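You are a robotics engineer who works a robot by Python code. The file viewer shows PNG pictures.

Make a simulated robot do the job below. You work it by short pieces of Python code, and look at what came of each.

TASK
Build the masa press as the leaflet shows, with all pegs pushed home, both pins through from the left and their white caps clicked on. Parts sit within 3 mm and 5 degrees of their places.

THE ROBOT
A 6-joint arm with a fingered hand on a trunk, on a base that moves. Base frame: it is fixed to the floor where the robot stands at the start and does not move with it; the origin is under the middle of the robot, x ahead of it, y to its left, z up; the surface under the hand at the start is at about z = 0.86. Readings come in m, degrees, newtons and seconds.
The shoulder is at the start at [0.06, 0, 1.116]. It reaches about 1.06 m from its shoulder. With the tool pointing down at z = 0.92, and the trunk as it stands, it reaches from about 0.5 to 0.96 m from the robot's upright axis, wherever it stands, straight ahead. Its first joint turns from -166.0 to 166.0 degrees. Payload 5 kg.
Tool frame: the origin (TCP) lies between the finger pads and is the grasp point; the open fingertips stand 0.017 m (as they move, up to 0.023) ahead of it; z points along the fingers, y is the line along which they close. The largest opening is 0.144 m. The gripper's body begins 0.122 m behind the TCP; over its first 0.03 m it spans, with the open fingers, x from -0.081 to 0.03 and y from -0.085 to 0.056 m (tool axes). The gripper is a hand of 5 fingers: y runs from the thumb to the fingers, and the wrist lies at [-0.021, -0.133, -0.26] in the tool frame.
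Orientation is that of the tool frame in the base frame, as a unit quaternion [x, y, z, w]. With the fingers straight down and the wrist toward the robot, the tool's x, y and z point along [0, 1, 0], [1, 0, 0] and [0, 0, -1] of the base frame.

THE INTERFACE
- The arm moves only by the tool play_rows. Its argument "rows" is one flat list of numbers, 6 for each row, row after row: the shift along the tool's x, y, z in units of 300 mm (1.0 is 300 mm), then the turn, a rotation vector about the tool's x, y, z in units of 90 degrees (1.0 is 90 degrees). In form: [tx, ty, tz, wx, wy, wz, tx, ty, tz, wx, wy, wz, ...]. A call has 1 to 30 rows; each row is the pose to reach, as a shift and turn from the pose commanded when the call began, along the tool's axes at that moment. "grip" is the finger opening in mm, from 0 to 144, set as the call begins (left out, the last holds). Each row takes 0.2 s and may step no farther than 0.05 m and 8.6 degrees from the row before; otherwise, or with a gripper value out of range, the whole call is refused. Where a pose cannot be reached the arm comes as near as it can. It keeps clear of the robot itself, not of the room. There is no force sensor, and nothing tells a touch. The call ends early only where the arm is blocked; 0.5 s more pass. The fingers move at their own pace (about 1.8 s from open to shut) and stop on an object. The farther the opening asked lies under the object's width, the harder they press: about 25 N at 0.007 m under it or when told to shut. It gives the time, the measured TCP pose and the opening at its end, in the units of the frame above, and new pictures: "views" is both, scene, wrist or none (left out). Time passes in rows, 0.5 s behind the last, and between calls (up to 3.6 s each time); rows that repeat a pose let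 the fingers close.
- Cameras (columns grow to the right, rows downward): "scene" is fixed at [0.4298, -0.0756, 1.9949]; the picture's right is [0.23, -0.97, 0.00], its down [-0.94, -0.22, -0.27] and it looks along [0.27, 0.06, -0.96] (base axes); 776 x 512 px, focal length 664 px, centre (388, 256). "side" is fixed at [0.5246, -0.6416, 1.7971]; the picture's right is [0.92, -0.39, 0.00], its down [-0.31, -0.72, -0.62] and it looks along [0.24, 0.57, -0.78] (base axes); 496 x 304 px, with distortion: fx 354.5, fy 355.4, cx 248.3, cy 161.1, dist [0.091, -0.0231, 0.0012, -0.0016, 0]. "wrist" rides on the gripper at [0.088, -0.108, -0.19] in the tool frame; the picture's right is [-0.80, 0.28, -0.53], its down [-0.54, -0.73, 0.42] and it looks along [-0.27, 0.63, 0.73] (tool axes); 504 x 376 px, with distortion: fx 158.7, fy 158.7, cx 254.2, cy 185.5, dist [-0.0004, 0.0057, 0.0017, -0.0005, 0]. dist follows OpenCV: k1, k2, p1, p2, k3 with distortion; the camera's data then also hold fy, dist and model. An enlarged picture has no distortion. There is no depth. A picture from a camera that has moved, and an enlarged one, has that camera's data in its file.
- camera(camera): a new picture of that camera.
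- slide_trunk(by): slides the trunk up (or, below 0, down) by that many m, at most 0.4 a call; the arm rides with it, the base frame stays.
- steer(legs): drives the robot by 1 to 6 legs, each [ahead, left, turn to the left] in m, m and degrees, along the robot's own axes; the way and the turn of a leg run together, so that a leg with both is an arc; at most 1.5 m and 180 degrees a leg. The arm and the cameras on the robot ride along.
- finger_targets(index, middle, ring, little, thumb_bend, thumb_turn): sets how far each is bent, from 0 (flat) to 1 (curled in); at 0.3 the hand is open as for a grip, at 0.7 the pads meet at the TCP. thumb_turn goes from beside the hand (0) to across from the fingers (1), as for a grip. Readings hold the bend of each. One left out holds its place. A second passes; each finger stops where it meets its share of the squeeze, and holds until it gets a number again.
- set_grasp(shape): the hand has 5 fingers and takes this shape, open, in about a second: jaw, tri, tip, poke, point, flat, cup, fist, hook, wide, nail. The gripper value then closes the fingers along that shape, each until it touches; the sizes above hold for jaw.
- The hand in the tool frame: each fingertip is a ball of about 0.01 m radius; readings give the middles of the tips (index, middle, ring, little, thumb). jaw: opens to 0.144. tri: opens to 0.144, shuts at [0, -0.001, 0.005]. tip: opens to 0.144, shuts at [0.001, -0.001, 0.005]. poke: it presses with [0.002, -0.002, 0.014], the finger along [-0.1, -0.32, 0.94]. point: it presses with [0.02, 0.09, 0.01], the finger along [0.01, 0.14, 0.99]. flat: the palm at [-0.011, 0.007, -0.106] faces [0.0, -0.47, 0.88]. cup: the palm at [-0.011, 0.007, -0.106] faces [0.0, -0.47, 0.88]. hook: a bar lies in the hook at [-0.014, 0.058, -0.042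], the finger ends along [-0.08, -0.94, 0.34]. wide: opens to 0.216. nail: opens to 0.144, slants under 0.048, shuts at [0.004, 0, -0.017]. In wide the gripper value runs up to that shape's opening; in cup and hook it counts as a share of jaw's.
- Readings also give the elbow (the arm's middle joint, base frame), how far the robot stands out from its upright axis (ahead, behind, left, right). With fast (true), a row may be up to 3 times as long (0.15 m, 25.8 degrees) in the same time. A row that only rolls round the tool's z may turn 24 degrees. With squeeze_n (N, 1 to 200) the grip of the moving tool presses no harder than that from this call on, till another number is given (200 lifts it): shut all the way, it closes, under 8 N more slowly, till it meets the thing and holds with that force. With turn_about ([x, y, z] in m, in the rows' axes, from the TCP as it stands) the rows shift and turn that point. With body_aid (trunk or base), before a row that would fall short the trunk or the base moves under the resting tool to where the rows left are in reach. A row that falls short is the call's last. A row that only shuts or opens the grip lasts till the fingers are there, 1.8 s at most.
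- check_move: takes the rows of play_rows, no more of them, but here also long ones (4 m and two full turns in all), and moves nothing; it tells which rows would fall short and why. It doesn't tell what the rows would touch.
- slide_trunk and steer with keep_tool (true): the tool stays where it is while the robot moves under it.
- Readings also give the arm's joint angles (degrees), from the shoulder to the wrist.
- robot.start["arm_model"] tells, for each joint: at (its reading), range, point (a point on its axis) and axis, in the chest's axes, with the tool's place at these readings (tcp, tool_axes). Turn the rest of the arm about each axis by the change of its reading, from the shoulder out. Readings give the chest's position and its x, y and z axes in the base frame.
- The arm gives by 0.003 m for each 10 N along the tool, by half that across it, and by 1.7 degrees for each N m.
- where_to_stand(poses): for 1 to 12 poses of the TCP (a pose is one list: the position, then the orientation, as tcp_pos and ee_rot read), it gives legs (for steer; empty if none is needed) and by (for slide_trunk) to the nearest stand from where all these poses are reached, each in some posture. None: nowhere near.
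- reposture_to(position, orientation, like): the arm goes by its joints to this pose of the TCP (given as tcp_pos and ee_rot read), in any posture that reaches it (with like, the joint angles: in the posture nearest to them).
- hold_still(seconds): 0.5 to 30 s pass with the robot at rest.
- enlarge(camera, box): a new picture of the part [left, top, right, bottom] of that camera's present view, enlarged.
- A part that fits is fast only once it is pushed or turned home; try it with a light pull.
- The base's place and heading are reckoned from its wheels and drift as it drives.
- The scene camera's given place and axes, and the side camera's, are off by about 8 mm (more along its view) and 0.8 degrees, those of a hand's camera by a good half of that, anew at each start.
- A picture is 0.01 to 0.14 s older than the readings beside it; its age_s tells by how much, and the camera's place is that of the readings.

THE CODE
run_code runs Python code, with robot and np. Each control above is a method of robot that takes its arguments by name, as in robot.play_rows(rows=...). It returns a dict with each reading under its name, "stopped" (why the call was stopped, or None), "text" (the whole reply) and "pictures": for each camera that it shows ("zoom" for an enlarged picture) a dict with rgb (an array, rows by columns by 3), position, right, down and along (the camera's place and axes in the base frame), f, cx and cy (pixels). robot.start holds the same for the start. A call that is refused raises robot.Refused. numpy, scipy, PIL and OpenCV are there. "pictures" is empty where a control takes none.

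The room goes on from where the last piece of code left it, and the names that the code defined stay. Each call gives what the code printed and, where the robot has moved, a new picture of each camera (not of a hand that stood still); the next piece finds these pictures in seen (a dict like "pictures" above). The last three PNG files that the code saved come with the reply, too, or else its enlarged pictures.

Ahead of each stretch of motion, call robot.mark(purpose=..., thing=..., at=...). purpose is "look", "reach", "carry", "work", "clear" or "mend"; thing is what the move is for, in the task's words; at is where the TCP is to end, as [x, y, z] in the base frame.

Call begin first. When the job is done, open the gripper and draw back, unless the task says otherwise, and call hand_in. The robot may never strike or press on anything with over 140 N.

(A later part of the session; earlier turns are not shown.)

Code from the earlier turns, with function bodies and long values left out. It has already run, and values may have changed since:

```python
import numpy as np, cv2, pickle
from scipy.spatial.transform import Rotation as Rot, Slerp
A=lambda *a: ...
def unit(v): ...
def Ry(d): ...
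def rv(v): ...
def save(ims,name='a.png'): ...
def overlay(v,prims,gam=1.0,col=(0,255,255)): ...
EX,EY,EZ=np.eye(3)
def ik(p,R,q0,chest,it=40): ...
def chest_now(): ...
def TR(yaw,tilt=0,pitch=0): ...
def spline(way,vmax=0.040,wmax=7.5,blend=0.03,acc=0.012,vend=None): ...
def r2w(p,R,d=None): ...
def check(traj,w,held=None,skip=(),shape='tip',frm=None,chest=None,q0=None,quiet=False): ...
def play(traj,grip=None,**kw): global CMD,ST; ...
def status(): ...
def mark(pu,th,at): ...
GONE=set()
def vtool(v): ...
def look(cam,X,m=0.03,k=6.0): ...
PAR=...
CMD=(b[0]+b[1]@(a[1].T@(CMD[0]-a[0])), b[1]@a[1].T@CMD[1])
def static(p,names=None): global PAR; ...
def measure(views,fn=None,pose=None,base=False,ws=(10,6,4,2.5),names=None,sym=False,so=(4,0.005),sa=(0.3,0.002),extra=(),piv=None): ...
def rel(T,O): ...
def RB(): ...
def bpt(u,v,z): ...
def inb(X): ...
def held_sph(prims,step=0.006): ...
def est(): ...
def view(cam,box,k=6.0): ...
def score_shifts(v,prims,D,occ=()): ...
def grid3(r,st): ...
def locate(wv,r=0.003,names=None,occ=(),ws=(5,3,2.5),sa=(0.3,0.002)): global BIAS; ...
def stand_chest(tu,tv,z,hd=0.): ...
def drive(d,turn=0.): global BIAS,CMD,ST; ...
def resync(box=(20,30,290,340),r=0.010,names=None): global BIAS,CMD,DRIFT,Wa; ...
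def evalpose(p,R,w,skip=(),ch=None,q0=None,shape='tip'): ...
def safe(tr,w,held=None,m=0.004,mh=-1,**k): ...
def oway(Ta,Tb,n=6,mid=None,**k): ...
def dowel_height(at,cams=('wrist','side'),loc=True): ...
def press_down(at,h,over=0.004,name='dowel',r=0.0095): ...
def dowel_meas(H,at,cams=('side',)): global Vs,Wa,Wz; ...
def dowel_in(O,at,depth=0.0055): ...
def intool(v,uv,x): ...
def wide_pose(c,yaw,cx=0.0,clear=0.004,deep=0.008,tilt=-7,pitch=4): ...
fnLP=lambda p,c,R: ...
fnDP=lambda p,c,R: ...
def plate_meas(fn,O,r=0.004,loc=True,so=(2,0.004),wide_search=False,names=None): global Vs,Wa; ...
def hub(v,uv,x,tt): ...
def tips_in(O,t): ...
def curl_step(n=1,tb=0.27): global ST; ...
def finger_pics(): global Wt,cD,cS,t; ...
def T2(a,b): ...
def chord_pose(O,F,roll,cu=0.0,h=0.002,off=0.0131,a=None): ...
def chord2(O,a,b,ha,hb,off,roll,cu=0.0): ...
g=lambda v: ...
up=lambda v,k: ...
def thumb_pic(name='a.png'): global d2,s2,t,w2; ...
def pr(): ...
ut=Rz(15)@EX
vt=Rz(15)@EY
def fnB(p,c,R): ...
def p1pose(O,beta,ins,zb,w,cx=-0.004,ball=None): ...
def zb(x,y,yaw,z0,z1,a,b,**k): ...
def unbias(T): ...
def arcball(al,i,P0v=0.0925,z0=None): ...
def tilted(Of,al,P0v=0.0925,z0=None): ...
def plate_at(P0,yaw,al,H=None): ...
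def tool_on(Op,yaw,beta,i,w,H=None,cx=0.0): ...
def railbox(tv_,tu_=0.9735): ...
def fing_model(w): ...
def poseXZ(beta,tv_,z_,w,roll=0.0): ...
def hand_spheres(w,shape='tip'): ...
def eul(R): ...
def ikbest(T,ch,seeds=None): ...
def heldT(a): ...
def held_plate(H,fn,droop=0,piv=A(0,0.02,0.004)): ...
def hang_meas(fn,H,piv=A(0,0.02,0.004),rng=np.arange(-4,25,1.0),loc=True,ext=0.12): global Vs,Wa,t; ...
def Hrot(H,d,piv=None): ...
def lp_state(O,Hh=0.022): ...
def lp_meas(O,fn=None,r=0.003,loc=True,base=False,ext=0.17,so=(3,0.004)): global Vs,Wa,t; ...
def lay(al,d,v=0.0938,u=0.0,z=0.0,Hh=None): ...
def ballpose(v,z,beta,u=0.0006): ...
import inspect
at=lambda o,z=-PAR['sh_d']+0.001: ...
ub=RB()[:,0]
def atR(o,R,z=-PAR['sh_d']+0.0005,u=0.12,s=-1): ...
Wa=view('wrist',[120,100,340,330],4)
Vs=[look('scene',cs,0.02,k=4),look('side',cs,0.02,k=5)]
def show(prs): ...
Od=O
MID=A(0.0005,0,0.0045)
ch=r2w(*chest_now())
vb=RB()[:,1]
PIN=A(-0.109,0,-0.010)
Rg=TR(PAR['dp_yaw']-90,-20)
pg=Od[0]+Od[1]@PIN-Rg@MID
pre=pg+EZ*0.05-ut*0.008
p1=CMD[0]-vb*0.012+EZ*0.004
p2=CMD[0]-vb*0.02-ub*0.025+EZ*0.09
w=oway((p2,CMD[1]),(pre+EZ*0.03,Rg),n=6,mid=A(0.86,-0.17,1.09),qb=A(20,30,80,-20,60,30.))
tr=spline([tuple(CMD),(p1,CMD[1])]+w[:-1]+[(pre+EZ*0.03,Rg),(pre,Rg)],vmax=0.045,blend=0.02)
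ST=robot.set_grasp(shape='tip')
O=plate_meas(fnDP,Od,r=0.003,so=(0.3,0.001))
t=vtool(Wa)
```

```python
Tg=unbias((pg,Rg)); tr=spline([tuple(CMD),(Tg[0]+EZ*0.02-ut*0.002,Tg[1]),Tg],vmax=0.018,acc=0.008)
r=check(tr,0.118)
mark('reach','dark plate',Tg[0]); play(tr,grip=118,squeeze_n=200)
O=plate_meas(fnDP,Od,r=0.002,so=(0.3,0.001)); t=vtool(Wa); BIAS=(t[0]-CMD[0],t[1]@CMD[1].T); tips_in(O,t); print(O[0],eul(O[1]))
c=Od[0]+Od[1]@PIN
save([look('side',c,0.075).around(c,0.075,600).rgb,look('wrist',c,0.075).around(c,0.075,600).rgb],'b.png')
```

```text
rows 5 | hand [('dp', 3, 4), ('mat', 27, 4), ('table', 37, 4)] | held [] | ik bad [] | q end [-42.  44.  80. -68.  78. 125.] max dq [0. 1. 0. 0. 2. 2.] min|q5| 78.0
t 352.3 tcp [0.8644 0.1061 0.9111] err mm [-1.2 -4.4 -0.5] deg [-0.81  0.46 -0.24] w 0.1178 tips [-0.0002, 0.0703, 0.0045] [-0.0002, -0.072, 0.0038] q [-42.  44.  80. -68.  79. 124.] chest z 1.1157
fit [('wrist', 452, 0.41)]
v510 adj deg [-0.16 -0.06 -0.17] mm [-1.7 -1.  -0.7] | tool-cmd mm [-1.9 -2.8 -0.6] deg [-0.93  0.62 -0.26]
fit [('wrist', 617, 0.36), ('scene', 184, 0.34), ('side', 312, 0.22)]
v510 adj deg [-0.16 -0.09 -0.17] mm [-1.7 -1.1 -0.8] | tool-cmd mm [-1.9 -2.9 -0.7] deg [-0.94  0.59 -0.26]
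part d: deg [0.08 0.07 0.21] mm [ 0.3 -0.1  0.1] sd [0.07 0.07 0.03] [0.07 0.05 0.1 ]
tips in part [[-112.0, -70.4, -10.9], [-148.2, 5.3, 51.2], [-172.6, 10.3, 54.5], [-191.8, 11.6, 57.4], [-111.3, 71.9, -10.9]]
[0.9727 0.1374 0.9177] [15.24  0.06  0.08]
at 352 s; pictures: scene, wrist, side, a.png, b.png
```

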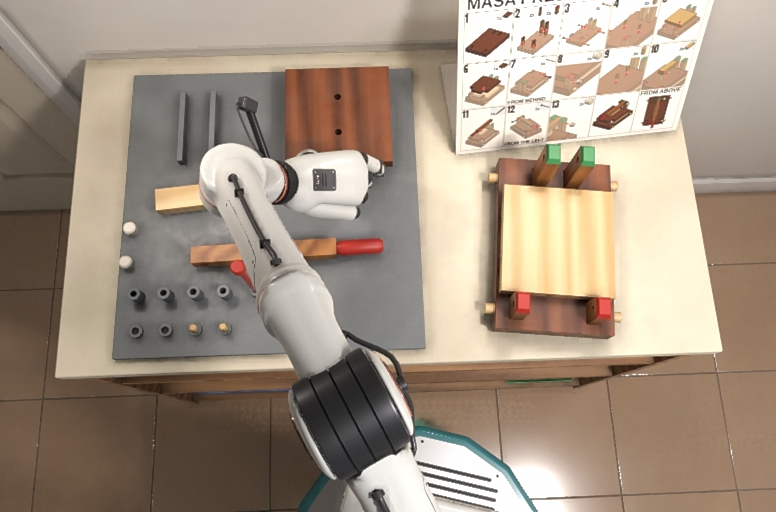

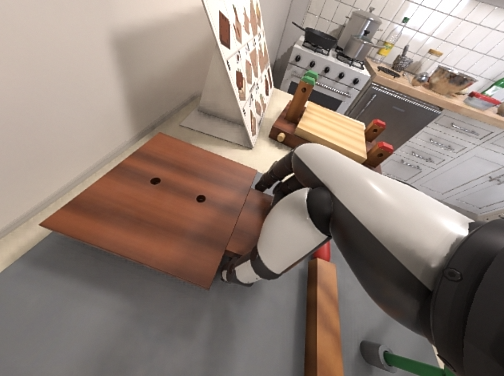

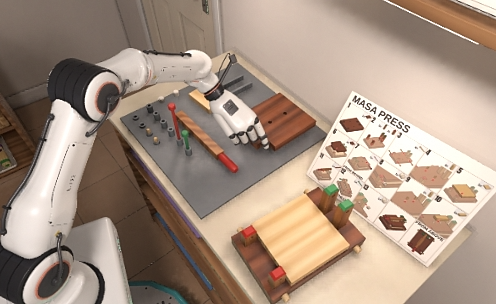

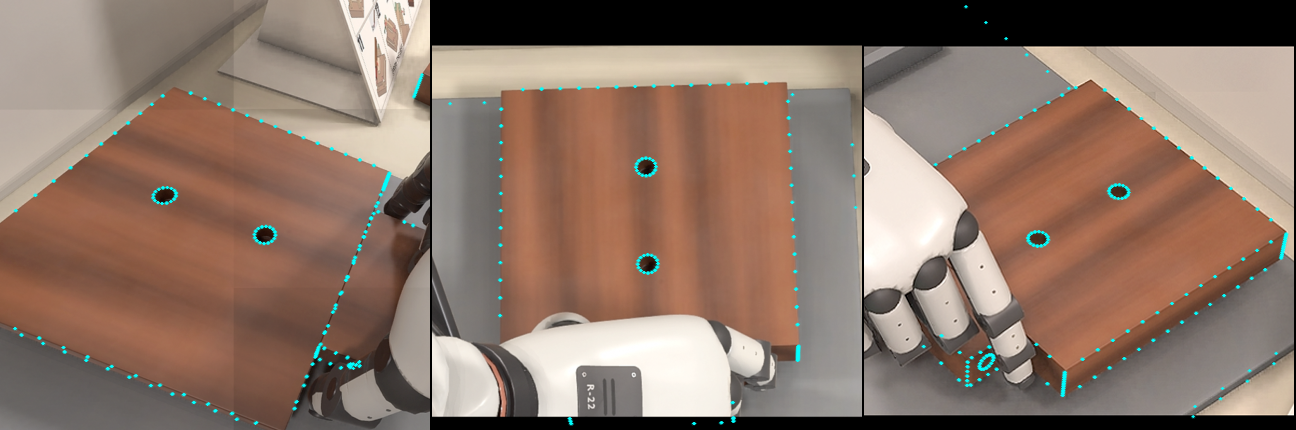

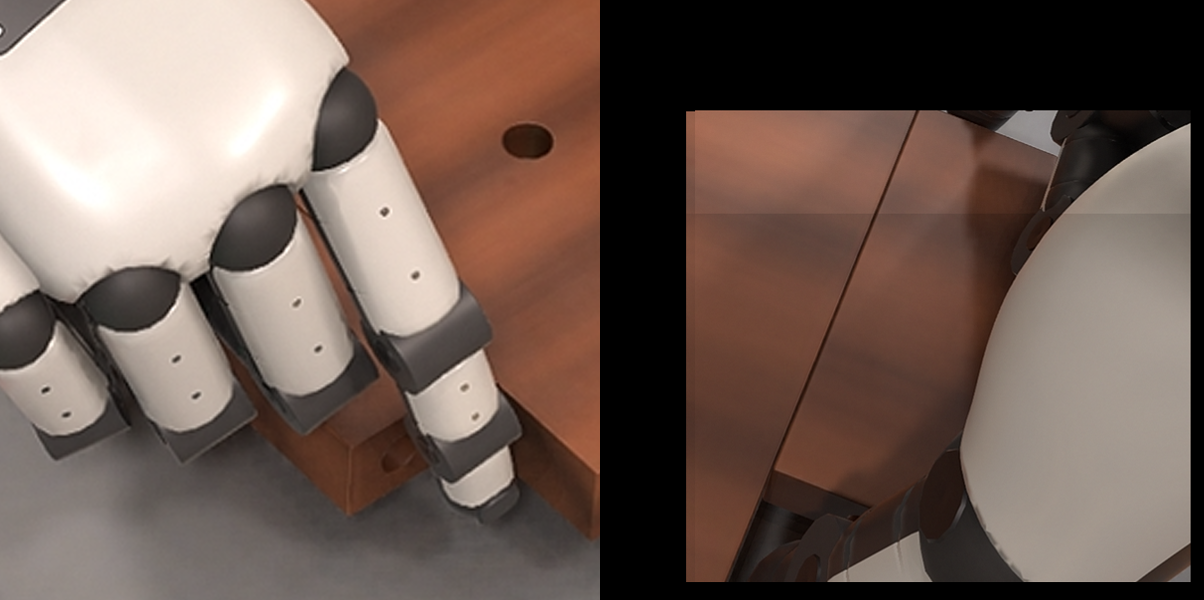

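```python
Tg=(CMD[0]+ut*0.0024+EZ*0.0008-vt*0.0005,CMD[1]); mark('reach','dark plate',Tg[0]); play([Tg])
play([Tg]*5,grip=0,squeeze_n=18)
O=plate_meas(fnDP,Od,r=0.002,so=(0.5,0.001)); t=vtool(Wa); BIAS=(t[0]-CMD[0],t[1]@CMD[1].T); tips_in(O,t); print(O[0],eul(O[1]))
save([look('side',c,0.075).around(c,0.075,600).rgb,look('wrist',c,0.09).around(c,0.09,600).rgb],'b.png')
```

```text
t 352.9 tcp [0.8648 0.1067 0.9128] err mm [-3.2 -4.   0.4] deg [-0.84  0.57 -0.13] w 0.1161 tips [-0.0003, 0.068, 0.0057] [-0.0003, -0.071, 0.0035] q [-42.  44.  79. -68.  79. 124.] chest z 1.1157
t 355.0 tcp [0.8649 0.1071 0.913 ] err mm [-3.1 -3.6  0.6] deg [-0.83  0.46 -0.13] w 0.0967 tips [0.0006, 0.0582, 0.0059] [0.0004, -0.0613, 0.0038] q [-42.  44.  79. -68.  79. 124.] chest z 1.1158
fit [('wrist', 447, 0.42)]
v515 adj deg [0.03 0.04 0.1 ] mm [ 0.  -0.   0.5] | tool-cmd mm [-1.9 -2.9 -0.2] deg [-0.91  0.63 -0.16]
fit [('wrist', 599, 0.38), ('scene', 186, 0.31), ('side', 310, 0.21)]
v515 adj deg [ 0.02 -0.02  0.12] mm [-0.1 -0.1  0.4] | tool-cmd mm [-2.  -3.  -0.3] deg [-0.91  0.58 -0.14]
part d: deg [0.07 0.06 0.2 ] mm [-0.3 -0.1  0.4] sd [0.07 0.07 0.03] [0.07 0.05 0.1 ]
tips in part [[-108.3, -58.9, -10.7], [-150.1, 3.6, 68.0], [-176.4, 8.0, 69.1], [-193.8, 8.0, 69.5], [-108.7, 60.6, -9.3]]
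[0.9727 0.1373 0.9177] [15.23  0.05  0.07]
at 355 s; pictures: scene, wrist, side, a.png, b.png
```

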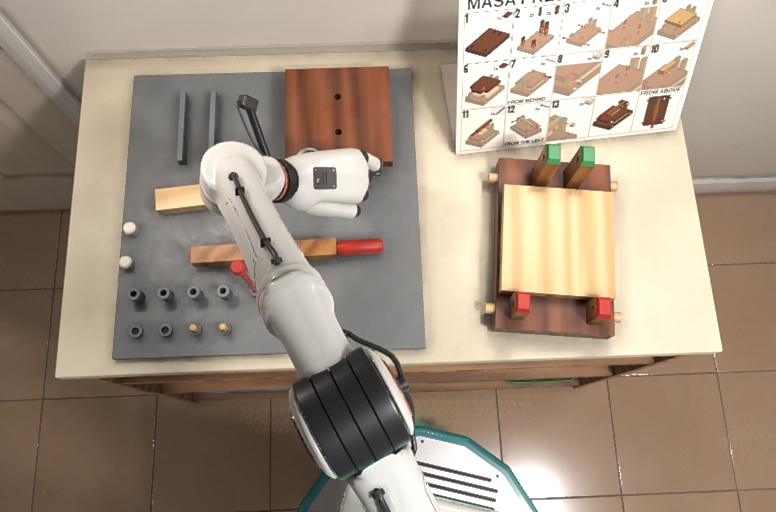

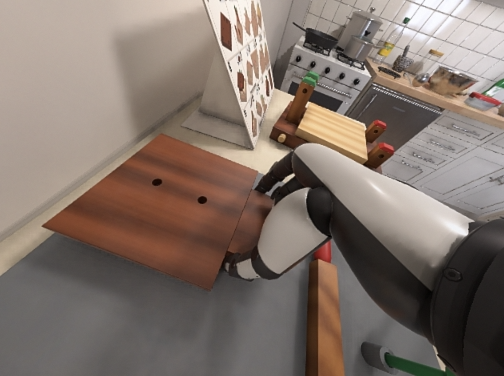

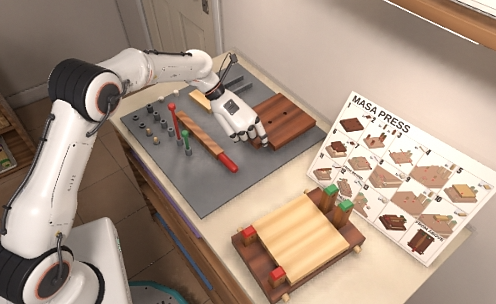

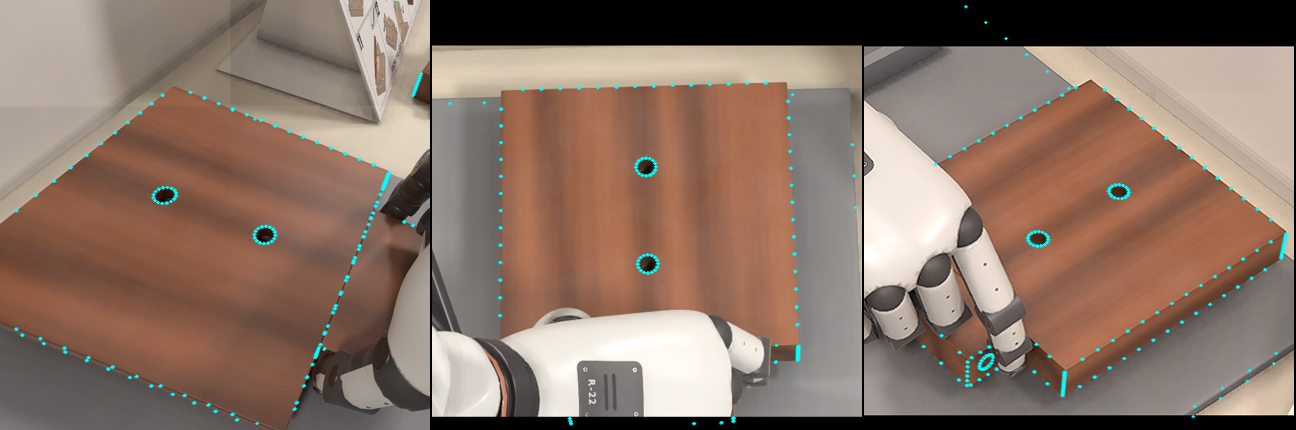

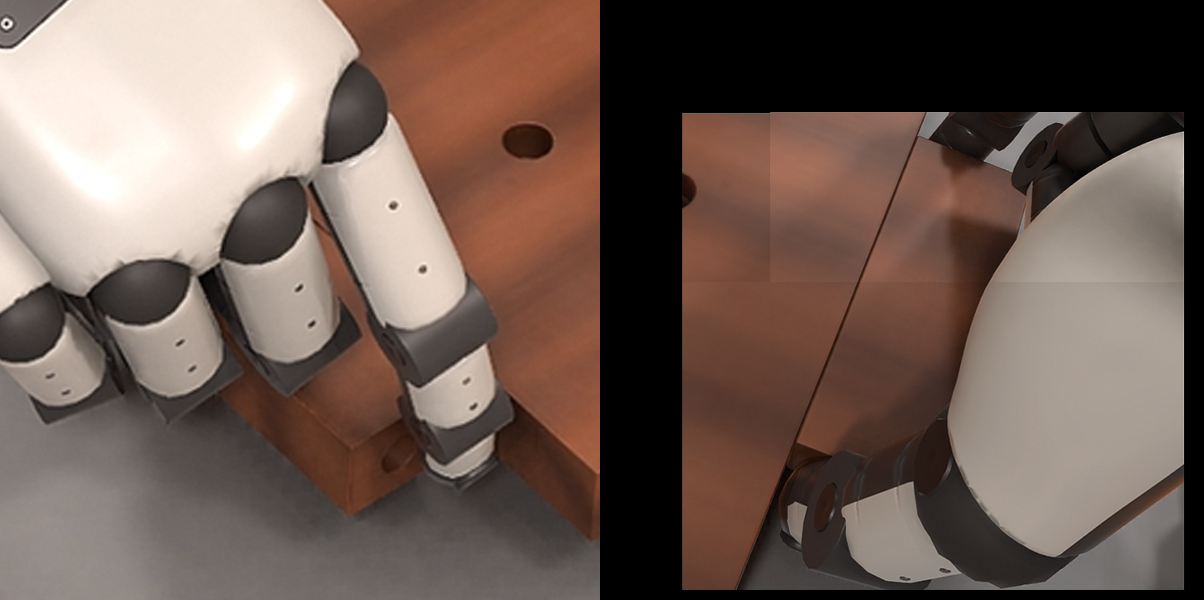

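```python
def dp_meas(al_rng,P=None,ext=0.15,loc=True,box=(50,50,340,340),names=None,so=(3,0.003)):
    """the plate hinges about the pinch: search the angle, then fit"""
    global Wa,Vs,t,PINm
    P=PINm if P is None else P
    e=est(); Wa=view('wrist',list(box),3.5)
    def pose(e,al):
        a,b=e[0]+e[1]@A(ST['fingertips'][4]),e[0]+e[1]@A(ST['fingertips'][0]); y=unit(e[1]@HY); x=unit(np.cross(y,EZ)); R=np.c_[x,y,np.cross(x,y)]@Ry(al)
        return (a+b)/2-R@P,R
    O=pose(e,np.mean(al_rng)); Vs=[look('scene',[O[0]],ext+0.03,k=4),look('side',[O[0]],ext+0.03,k=5)]
    if loc: locate([Wa],r=0.004,occ=fnDP(PAR,*O))
    e=vtool(Wa); D=grid3(0.003,0.0015); best=None
    for al in al_rng:
        Oc=pose(e,al); s=sum(score_shifts(v,fnDP(PAR,*Oc),D) for v in [Wa]+Vs)
        if best is None or s.max()>best[0]: best=(s.max(),al,(Oc[0]+D[s.argmax()],Oc[1]))
    print('alpha',best[1]); O=measure([Wa]+Vs,fnDP,best[2],ws=(8,5,3,2.5),so=so,names=names); t=vtool(Wa)
    save([overlay(v.around(O[0],ext,430),static(PAR,names)+fnDP(PAR,*O),0.8) for v in [Wa]+Vs],'a.png')
    tp=[(t[0]+t[1]@A(ST['fingertips'][i])-O[0])@O[1] for i in(0,4)]; PINm=(tp[0]+tp[1])/2
    print('tips',np.round(A(tp)*1000,1).tolist(),'alpha %.1f'%np.degrees(np.arcsin(-O[1][2,0])),'y axis yaw %.2f roll %.2f'%(np.degrees(np.arctan2(-O[1][0,1],O[1][1,1])),np.degrees(O[1][2,1])))
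    return O
GONE.add('dp'); HY=t[1].T@Od[1][:,1]; PINm=A(-0.1085,0.0008,-0.010)
P0=CMD[0].copy()
def arc(al,L=0.1785,h=0.0158):
    a=np.radians(al); return P0+ut*(L-L*np.cos(a)+h*np.sin(a))+EZ*(L*np.sin(a)+h*(np.cos(a)-1))
tr=spline([(arc(a),CMD[1]) for a in(0,6,12,18,24)],vmax=0.014,acc=0.005)
mark('carry','dark plate',tr[-1][0]); play(tr)
O=dp_meas(np.arange(18,28,1.0))
```

```text
t 357.0 tcp [0.8884 0.1125 0.9838] err mm [-0.7 -3.7  0.1] deg [-0.95  0.69 -0.27] w 0.0967 tips [-0.0005, 0.0576, 0.005] [-0.0006, -0.0611, 0.004] q [-41.  43.  71. -69.  88. 113.] chest z 1.1157
fit [('wrist', 257, 0.28)]
v520 adj deg [-0.08  0.26 -0.1 ] mm [ 1.4  0.5 -0.7] | tool-cmd mm [-0.6 -2.5 -1. ] deg [-0.99  0.84 -0.24]
alpha 23.0
fit [('wrist', 411, 0.22), ('scene', 96, 0.27), ('side', 176, 0.33)]
v520 adj deg [-0.08  0.19 -0.07] mm [ 1.2  0.5 -0.7] | tool-cmd mm [-0.8 -2.4 -1. ] deg [-1.    0.77 -0.21]
part d: deg [-0.04  0.66  0.29] mm [ 0.3  0.6 -0.6] sd [0.06 0.06 0.04] [0.11 0.07 0.14]
tips [[-109.9, -58.3, -9.7], [-109.8, 60.4, -9.3]] alpha 23.6 y axis yaw 15.22 roll 0.11
at 357 s; pictures: scene, wrist, side, a.png
```

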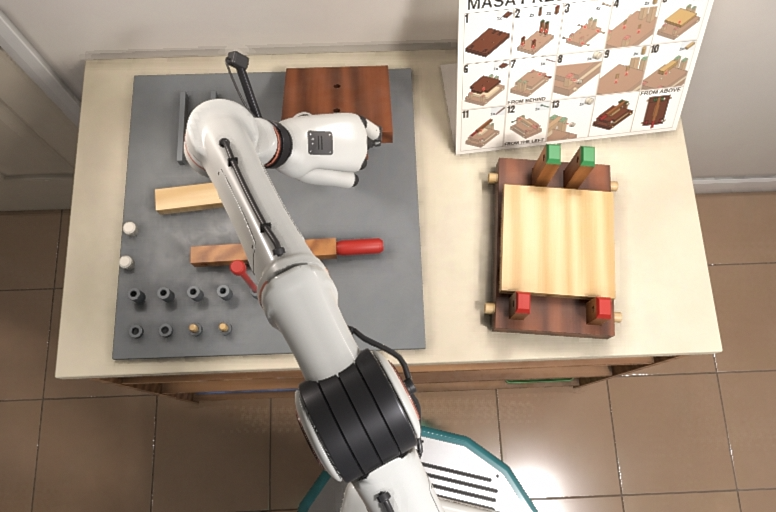

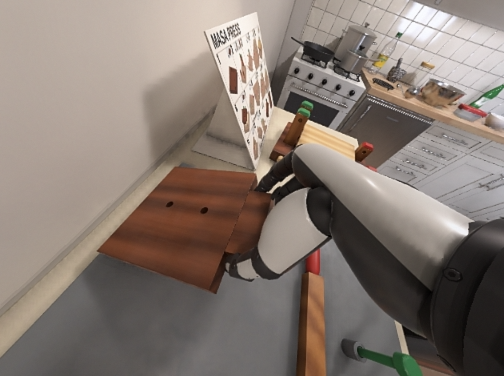

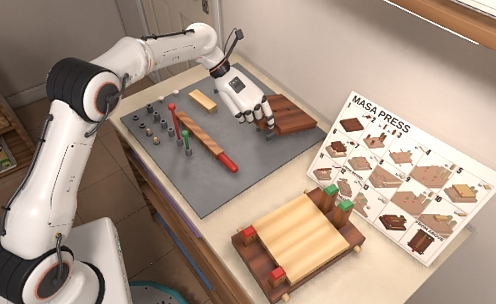

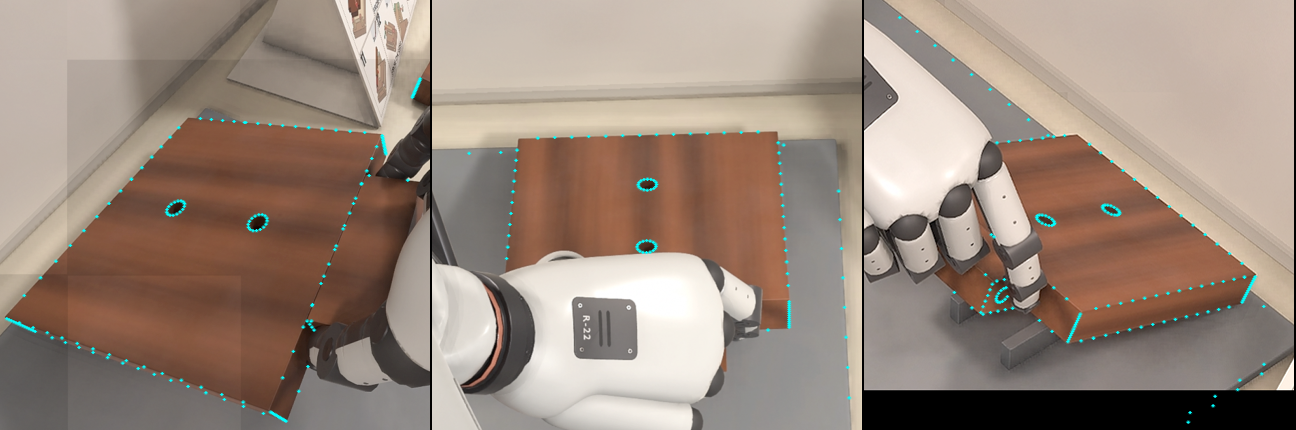

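```python
R_=CMD[1]
way=[tuple(CMD),(arc(30),R_),(arc(36),R_),(P0+ut*0.052+EZ*0.135,R_),(P0+ut*0.053+EZ*0.17,R_),(P0+ut*0.052+EZ*0.20,R_),(P0+ut*0.048+EZ*0.235,R_)]
tr=spline(way,vmax=0.012,acc=0.005)
r=check(tr,0.097)
assert not r[1]
mark('carry','dark plate',tr[-1][0]); play(tr)
O=dp_meas(np.arange(66,92,1.5))
```

```text
rows 17 | hand [] | held [] | ik bad [] | q end [-40.  43.  47. -76. 109.  87.] max dq [0. 1. 2. 1. 2. 2.] min|q5| 87.0
t 360.9 tcp [0.9141 0.1232 1.1467] err mm [-0.3  0.2 -0.7] deg [-0.43  0.17 -0.19] w 0.0965 tips [-0.0005, 0.0576, 0.005] [-0.0006, -0.0611, 0.004] q [-40.  44.  46. -77. 110.  87.] chest z 1.1161
fit [('wrist', 180, 0.32)]
v523 adj deg [ 0.24 -0.48  0.03] mm [ 1.7  3.9 -0.8] | tool-cmd mm [ 1.2  1.4 -1.8] deg [-0.75  0.36 -0.21]
alpha 88.5
fit [('wrist', 282, 0.36), ('scene', 41, 0.16), ('side', 102, 0.22)]
v523 adj deg [ 0.1  -0.47  0.03] mm [ 1.1  4.  -2.4] | tool-cmd mm [ 0.6  1.5 -3.4] deg [-0.89  0.37 -0.21]
part d: deg [ 0.54 -0.48  0.42] mm [0.8 0.5 0.6] sd [0.05 0.06 0.07] [0.12 0.09 0.21]
tips [[-111.1, -57.8, -8.5], [-110.5, 60.9, -8.0]] alpha 87.8 y axis yaw 15.39 roll 0.48
at 361 s; pictures: scene, wrist, side, a.png
```

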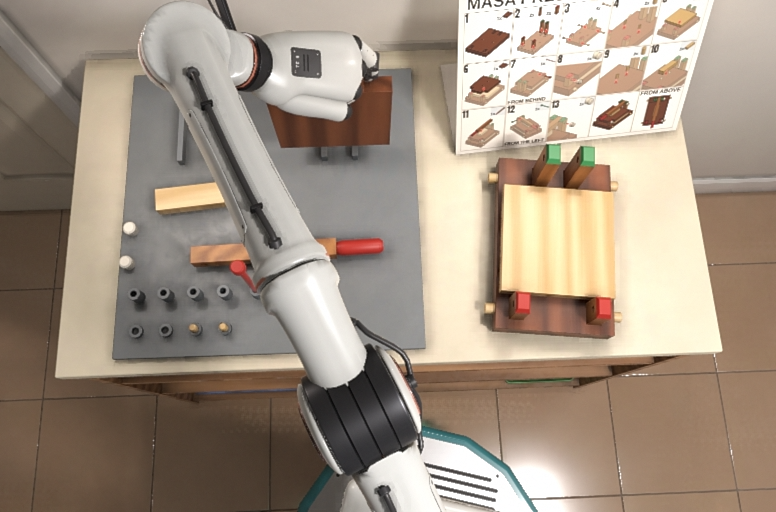

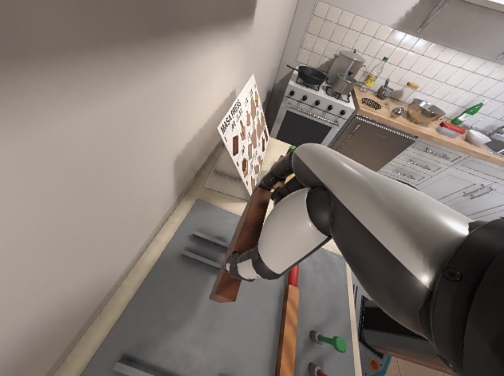

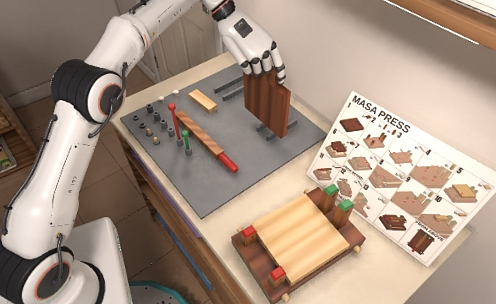

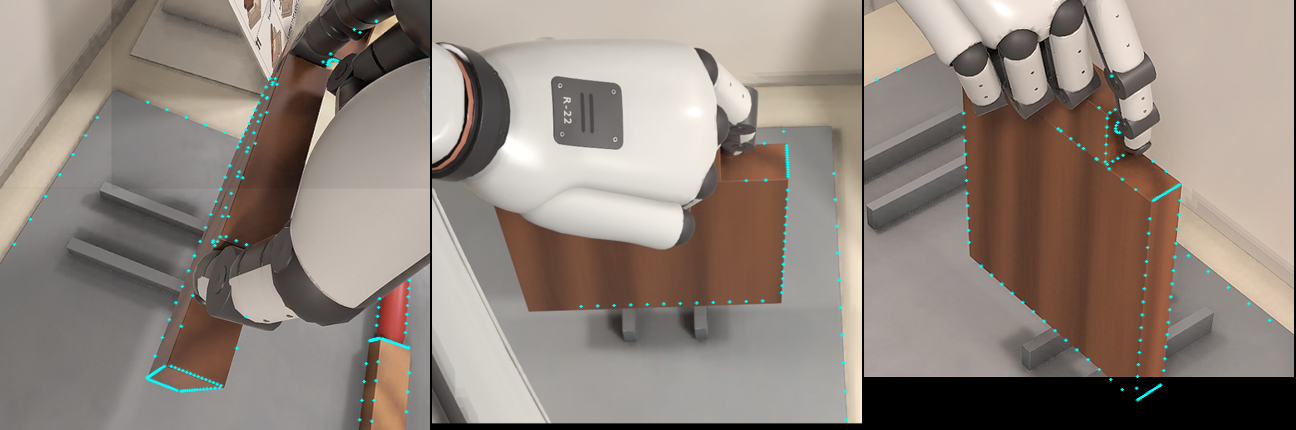

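```python
BIAS=(t[0]-CMD[0],t[1]@CMD[1].T); H=rel(t,O); HY=t[1].T@O[1][:,1]
ub,vb=RB()[:,0],RB()[:,1]
def square(O):
    """turn that brings the plate's y axis on the board's v axis"""
    y=O[1][:,1]; k=np.cross(y,vb); return rv(unit(k)*np.arcsin(np.linalg.norm(k)))
M=square(O); Rt=M@t[1]; pin_t=t[1].T@(O[0]+O[1]@A(PINm[0],0,PINm[2])-t[0])
Tp=lambda u,z,v=0.,R=None:unbias((bpt(u,v,z)-(Rt if R is None else R)@pin_t,Rt if R is None else R))
Te=Tp(0.068,0.2385); Rm=rv(Rot.from_matrix(M).as_rotvec()*0.6)@t[1]
tr=spline([tuple(CMD),Tp(0.075,0.254,0.28,rv(Rot.from_matrix(M).as_rotvec()*0.3)@t[1]),Tp(0.055,0.252,0.14,Rm),Te],vmax=0.028,acc=0.005)
held=held_sph(fnDP(PAR,*H)); r=safe(tr,0.097,held,mh=0.004)
mark('carry','dark plate',tr[-1][0]); play(tr)
O=dp_meas(np.arange(84,92,1.0))
def dp_state(O):
    e=[inb(O[0]+O[1]@A(0.095,s*0.095,-PAR['dp_H'])) for s in(1,-1)]; h=[inb(O[0]+O[1]@A(-0.120,s*0.052,-0.013)) for s in(1,-1)]
    print('far low edge L/R',np.round(A(e)*1000,1).tolist(),'hole L/R',np.round(A(h)*1000,1).tolist(),'tips',[np.round(inb(t[0]+t[1]@A(ST['fingertips'][i]))*1000,1).tolist() for i in(4,0)])
dp_state(O)
```

```text
rows 21 | hand [] | held [('lpB', 12, 20), ('postGR', 17, 20), ('postGL', 18, 20), ('base', 34, 20)] | ik bad [] | q end [ -6.  11.  94. -62.  70.  92.] max dq [3. 4. 6. 1. 2. 2.] min|q5| 70.0
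t 365.9 tcp [ 0.8916 -0.2799  1.1485] err mm [-1.3 -2.4  2.4] deg [-0.56  0.24  0.15] w 0.0965 tips [-0.0005, 0.0576, 0.005] [-0.0003, -0.0611, 0.0046] q [ -6.  11.  94. -63.  71.  91.] chest z 1.1156
fit [('wrist', 454, 0.36)]
v526 adj deg [-0.12  0.25  0.04] mm [0.4 0.2 0.7] | tool-cmd mm [-0.9 -2.2  3.1] deg [-0.67  0.49  0.2 ]
alpha 87.0
fit [('wrist', 569, 0.35), ('scene', 11, 0.12), ('side', 202, 0.31)]
v526 adj deg [-0.26  0.19  0.04] mm [0.2 0.7 1. ] | tool-cmd mm [-1.1 -1.6  3.4] deg [-0.82  0.43  0.2 ]
part d: deg [-0.2   0.33 -0.19] mm [ 1.   0.4 -1.6] sd [0.04 0.05 0.06] [0.11 0.09 0.29]
tips [[-114.7, -58.0, -8.8], [-113.6, 60.7, -8.2]] alpha 87.4 y axis yaw 9.42 roll 0.10
far low edge L/R [[58.1, 92.6, 35.5], [58.8, -97.4, 35.2]] hole L/R [[61.1, 49.3, 250.8], [61.5, -54.7, 250.6]] tips [[66.2, 58.0, 244.7], [66.0, -60.7, 245.5]]
at 366 s; pictures: scene, wrist, side, a.png
```

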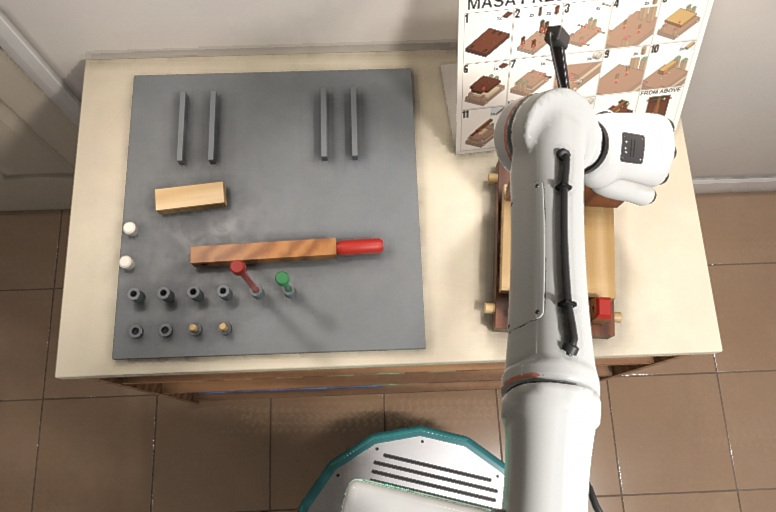

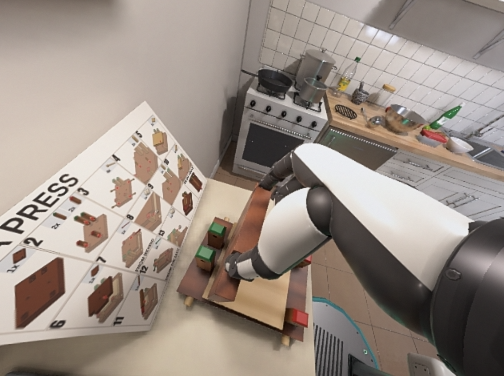

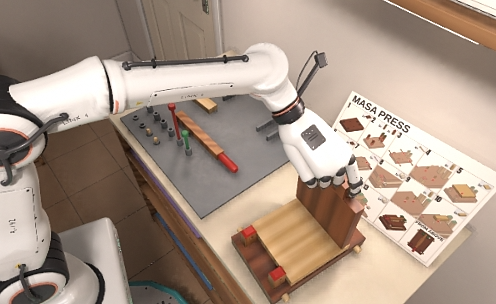

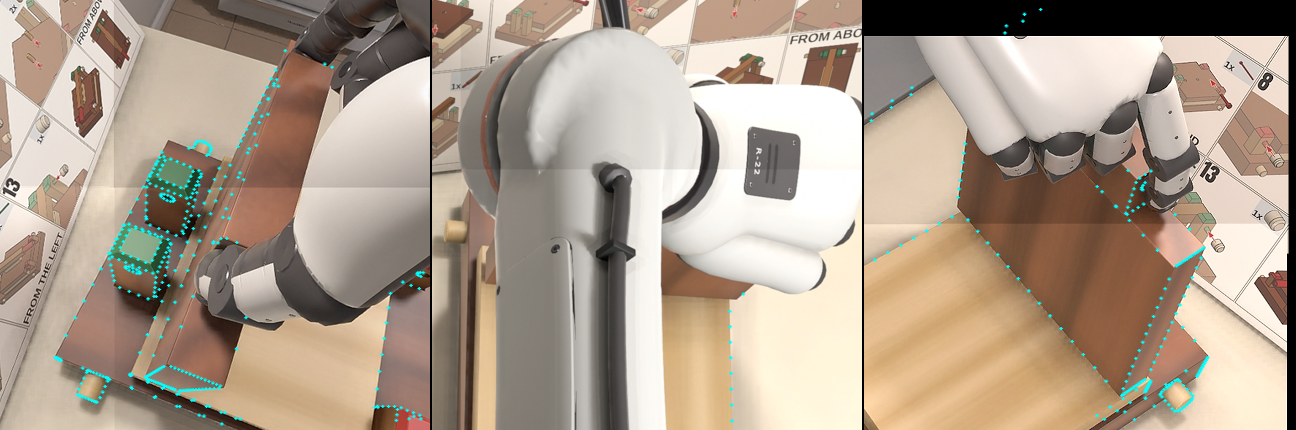

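```python
BIAS=(t[0]-CMD[0],t[1]@CMD[1].T); HY=t[1].T@O[1][:,1]
M=square(O); Rt=M@t[1]; pin_w=O[0]+O[1]@A(PINm[0],0,PINm[2]); pin_t=t[1].T@(pin_w-t[0])
Lr=np.hypot(0.095-PINm[0],PAR['dp_H']+PINm[2]); print(Lr,inb(pin_w))
def Ta(ue,de,dl=0.): d=np.radians(de); return Tp(ue-(Lr-dl)*np.sin(d),0.022+(Lr-dl)*np.cos(d))
way=[tuple(CMD),Tp(0.072,0.022+Lr+0.005),Tp(0.072,0.022+Lr-0.0005),Ta(0.064,0,0.0015),Ta(0.063,4,0.0013),Ta(0.061,9,0.001)]
tr=spline(way[:3],vmax=0.005,acc=0.004)+spline(way[2:],vmax=0.008,acc=0.003)
r=check(tr,0.097)
mark('carry','dark plate',tr[-1][0]); play(tr)
O=dp_meas(np.arange(72,90,1.0)); dp_state(O)
```

```text
0.20987225433994827 [ 0.0661 -0.0027  0.2451]
rows 12 | hand [] | held [] | ik bad [] | q end [ -6.   6. 103. -63.  68.  96.] max dq [0. 1. 2. 0. 1. 1.] min|q5| 68.0
t 368.7 tcp [ 0.8534 -0.2822  1.1336] err mm [-1.7 -1.4  4.3] deg [-0.47  0.25 -0.22] w 0.0965 tips [0.0008, 0.0581, 0.0061] [-0.0003, -0.0611, 0.0046] q [ -6.   6. 102. -63.  69.  96.] chest z 1.1156
fit [('wrist', 433, 0.34)]
v529 adj deg [ 0.23 -0.05 -0.32] mm [-0.   0.9  1.1] | tool-cmd mm [-1.1 -0.7  4.4] deg [-0.59  0.38 -0.12]
alpha 76.0
fit [('wrist', 580, 0.27), ('scene', 8, 0.1), ('side', 264, 0.25)]
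v529 adj deg [ 0.21 -0.04 -0.32] mm [0.  1.  1.1] | tool-cmd mm [-1.1 -0.7  4.5] deg [-0.6   0.39 -0.12]
part d: deg [-0.28  0.32  0.41] mm [-0.6  0.5  0.1] sd [0.04 0.05 0.07] [0.11 0.08 0.26]
tips [[-113.9, -59.0, -8.6], [-114.0, 60.3, -8.7]] alpha 76.4 y axis yaw 9.30 roll -0.01
far low edge L/R [[61.8, 96.4, 22.0], [62.0, -93.5, 22.0]] hole L/R [[23.6, 53.4, 234.0], [23.7, -50.6, 234.0]] tips [[29.2, 61.7, 229.1], [29.5, -57.5, 229.1]]
at 369 s; pictures: scene, wrist, side, a.png
```

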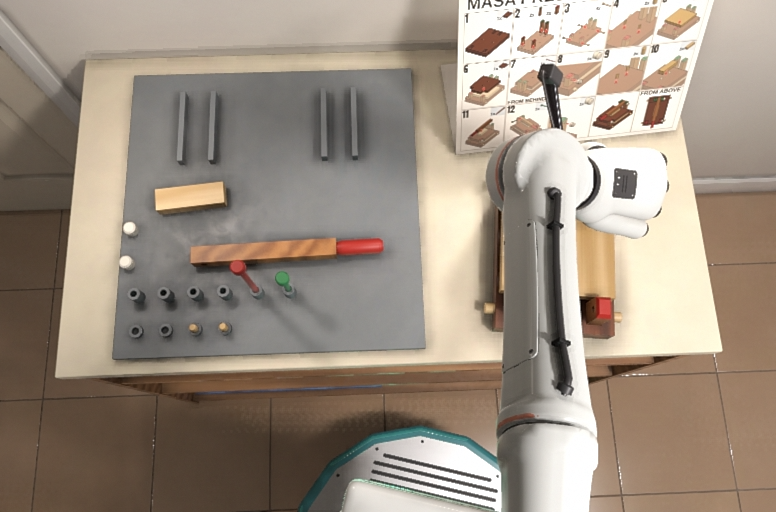

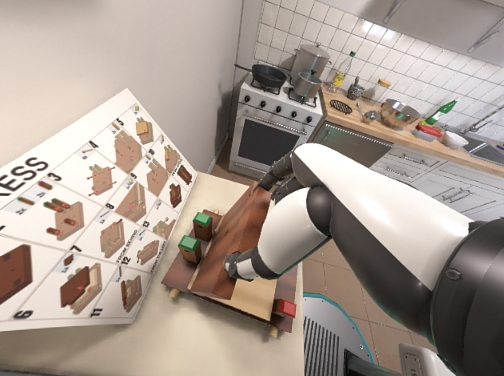

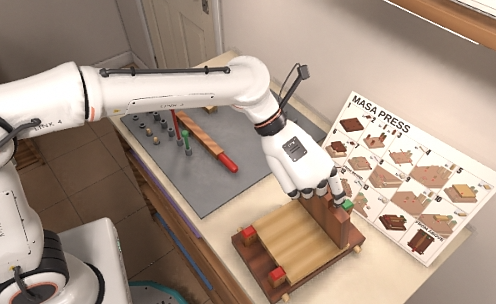

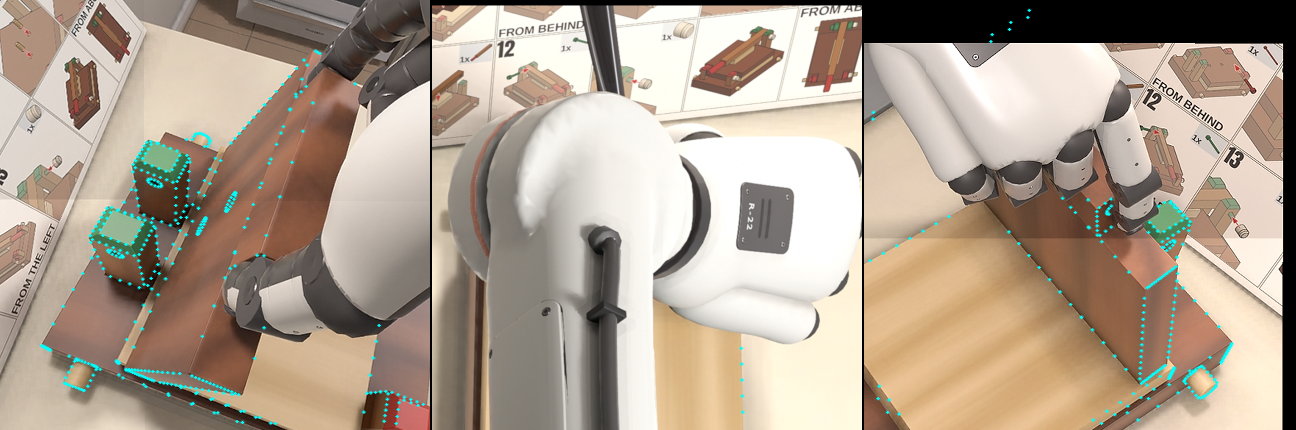

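```python
BIAS=(t[0]-CMD[0],t[1]@CMD[1].T); HY=t[1].T@O[1][:,1]
M=square(O); Rt=M@t[1]; pin_w=O[0]+O[1]@A(PINm[0],0,PINm[2]); pin_t=t[1].T@(pin_w-t[0])
Lr=np.hypot(0.095-PINm[0],PAR['dp_H']+PINm[2])
way=[tuple(CMD)]+[Ta(ue,de) for de,ue in[(15,0.0605),(23,0.059),(32,0.058),(40,0.0575),(48,0.058),(55,0.060),(62,0.072),(66,0.083),(68,0.088)]]
tr=spline(way,vmax=0.013,acc=0.004)
r=safe(tr,0.097)
mark('carry','dark plate',tr[-1][0]); play(tr)
O=dp_meas(np.arange(13,22,1.0)); dp_state(O)
```

```text
rows 19 | hand [('postRR', 29, 18), ('postRL', 29, 18)] | held [] | ik bad [] | q end [ -5.  -6. 136. -71.  51. 122.] max dq [0. 2. 3. 1. 1. 3.] min|q5| 51.0
t 373.0 tcp [ 0.718  -0.3061  1.0057] err mm [-3.5 -2.2  4.9] deg [-0.29  0.51  0.02] w 0.0961 tips [-0.0009, 0.0578, 0.005] [-0.0003, -0.0611, 0.0046] q [ -5.  -6. 136. -71.  52. 120.] chest z 1.1164
fit [('wrist', 378, 0.35)]
v532 adj deg [-0.04 -0.02  0.17] mm [-3.5 -1.4  0.9] | tool-cmd mm [-4.5 -2.1  5.4] deg [-0.64  0.37  0.05]
alpha 17.0
fit [('wrist', 516, 0.28), ('scene', 372, 0.46), ('side', 491, 0.3)]
v532 adj deg [-0.04 -0.01  0.17] mm [-3.5 -1.4  1. ] | tool-cmd mm [-4.5 -2.1  5.4] deg [-0.65  0.38  0.05]
part d: deg [ 0.02  0.09 -0.03] mm [-0.3  0.  -0.7] sd [0.07 0.06 0.03] [0.06 0.04 0.11]
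tips [[-116.6, -58.7, -7.0], [-114.8, 60.2, -7.0]] alpha 17.1 y axis yaw 9.35 roll -0.01
far low edge L/R [[84.7, 94.7, 21.8], [85.1, -95.3, 21.8]] hole L/R [[-117.0, 51.2, 97.3], [-116.7, -52.8, 97.3]] tips [[-110.2, 59.4, 101.5], [-111.7, -59.5, 102.0]]
at 373 s; pictures: scene, wrist, side, a.png
```

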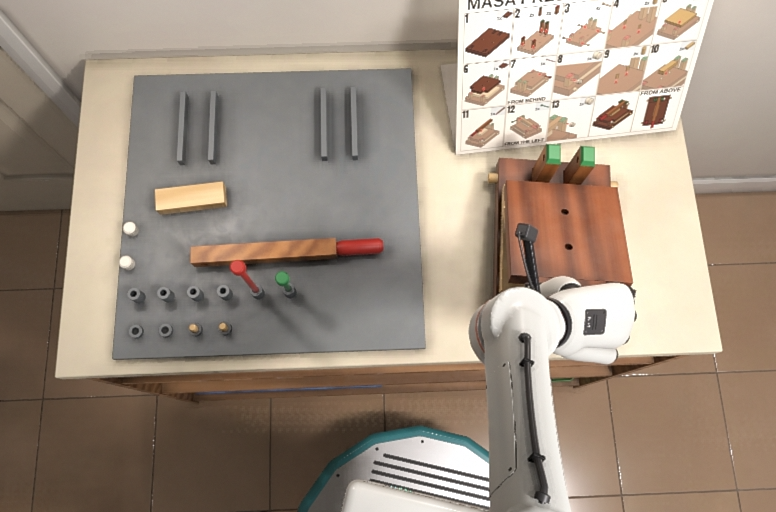

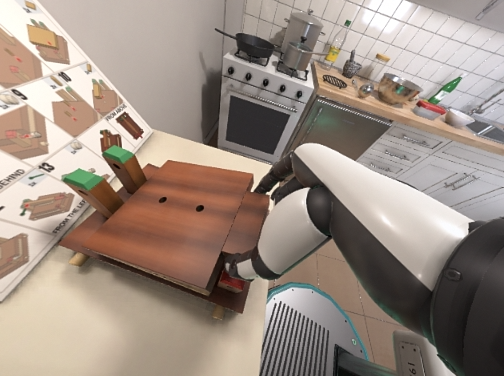

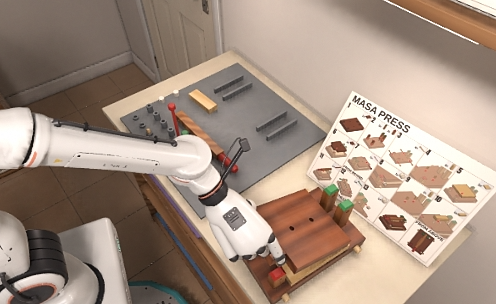

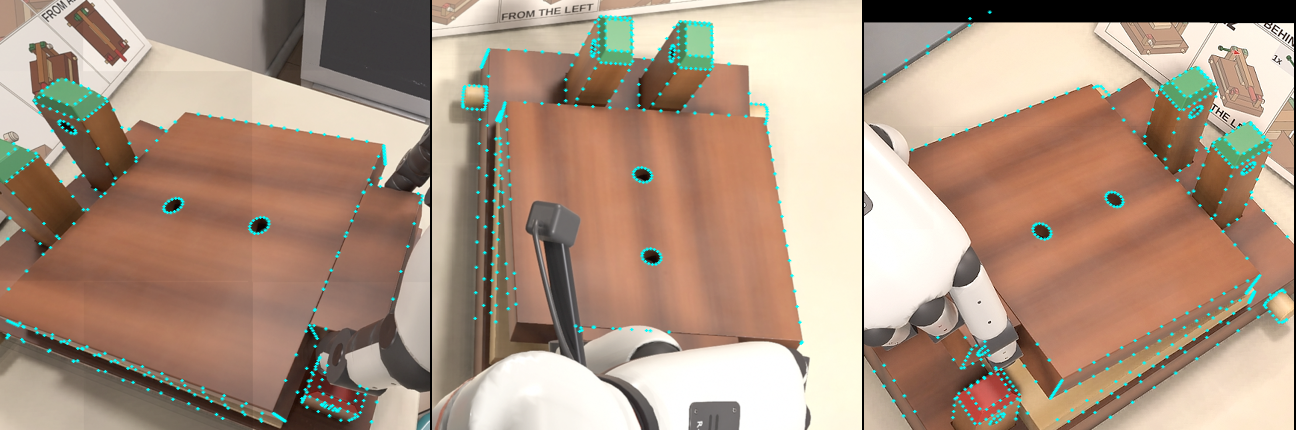

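```python
BIAS=(t[0]-CMD[0],t[1]@CMD[1].T); HY=t[1].T@O[1][:,1]
M=square(O); Rt=M@t[1]; pin_w=O[0]+O[1]@A(PINm[0],0,PINm[2]); pin_t=t[1].T@(pin_w-t[0])
Lr=np.hypot(0.095-PINm[0],PAR['dp_H']+PINm[2]); d0=np.degrees(np.arctan2(PAR['dp_H']+PINm[2],0.095-PINm[0]))
Tal=lambda ue,al:Ta(ue,90-d0-al)
way=[tuple(CMD),Tal(0.091,15),Tal(0.094,12.5),Tal(0.0945,10.5),Tal(0.0945,8.6)]
tr=spline(way,vmax=0.006,acc=0.003)
r=check(tr,0.097)
mark('carry','dark plate',tr[-1][0]); play(tr)
O=dp_meas(np.arange(7,11,0.5)); dp_state(O)
c=bpt(-0.115,0,0.05); save([look(k,c,0.085).around(c,0.085,600).rgb for k in('side','wrist')],'b.png')
```

```text
rows 7 | hand [('postRR', -1, 6), ('postRL', 0, 6), ('lpB', 36, 6)] | held [] | ik bad [] | q end [ -5.  -2. 137. -75.  48. 130.] max dq [0. 2. 0. 1. 1. 3.] min|q5| 48.0
t 374.8 tcp [ 0.7185 -0.3078  0.9765] err mm [-2.8 -4.6  5.4] deg [-0.29  0.38  0.16] w 0.0961 tips [-0.0009, 0.0578, 0.005] [-0.0003, -0.0611, 0.0046] q [ -5.  -3. 137. -75.  49. 128.] chest z 1.1165
fit [('wrist', 354, 0.43)]
v535 adj deg [-0.13  0.02  0.13] mm [ 0.6 -0.8  0.3] | tool-cmd mm [-3.9 -2.9  5.8] deg [-0.78  0.4   0.18]
alpha 9.0
fit [('wrist', 505, 0.34), ('scene', 393, 0.43), ('side', 466, 0.36)]
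v535 adj deg [-0.11  0.03  0.12] mm [ 0.8 -0.8  0.3] | tool-cmd mm [-3.8 -2.9  5.7] deg [-0.76  0.41  0.17]
part d: deg [ 0.1  -0.17 -0.29] mm [ 0.1 -0.4 -0.1] sd [0.08 0.06 0.02] [0.06 0.04 0.11]
tips [[-116.3, -58.9, -6.4], [-115.0, 60.0, -6.9]] alpha 8.8 y axis yaw 9.05 roll -0.05
far low edge L/R [[95.0, 93.6, 21.0], [94.5, -96.4, 21.2]] hole L/R [[-115.6, 51.2, 66.7], [-115.9, -52.8, 66.8]] tips [[-109.7, 59.2, 72.0], [-111.2, -59.7, 72.7]]
at 375 s; pictures: scene, wrist, side, a.png, b.png
```

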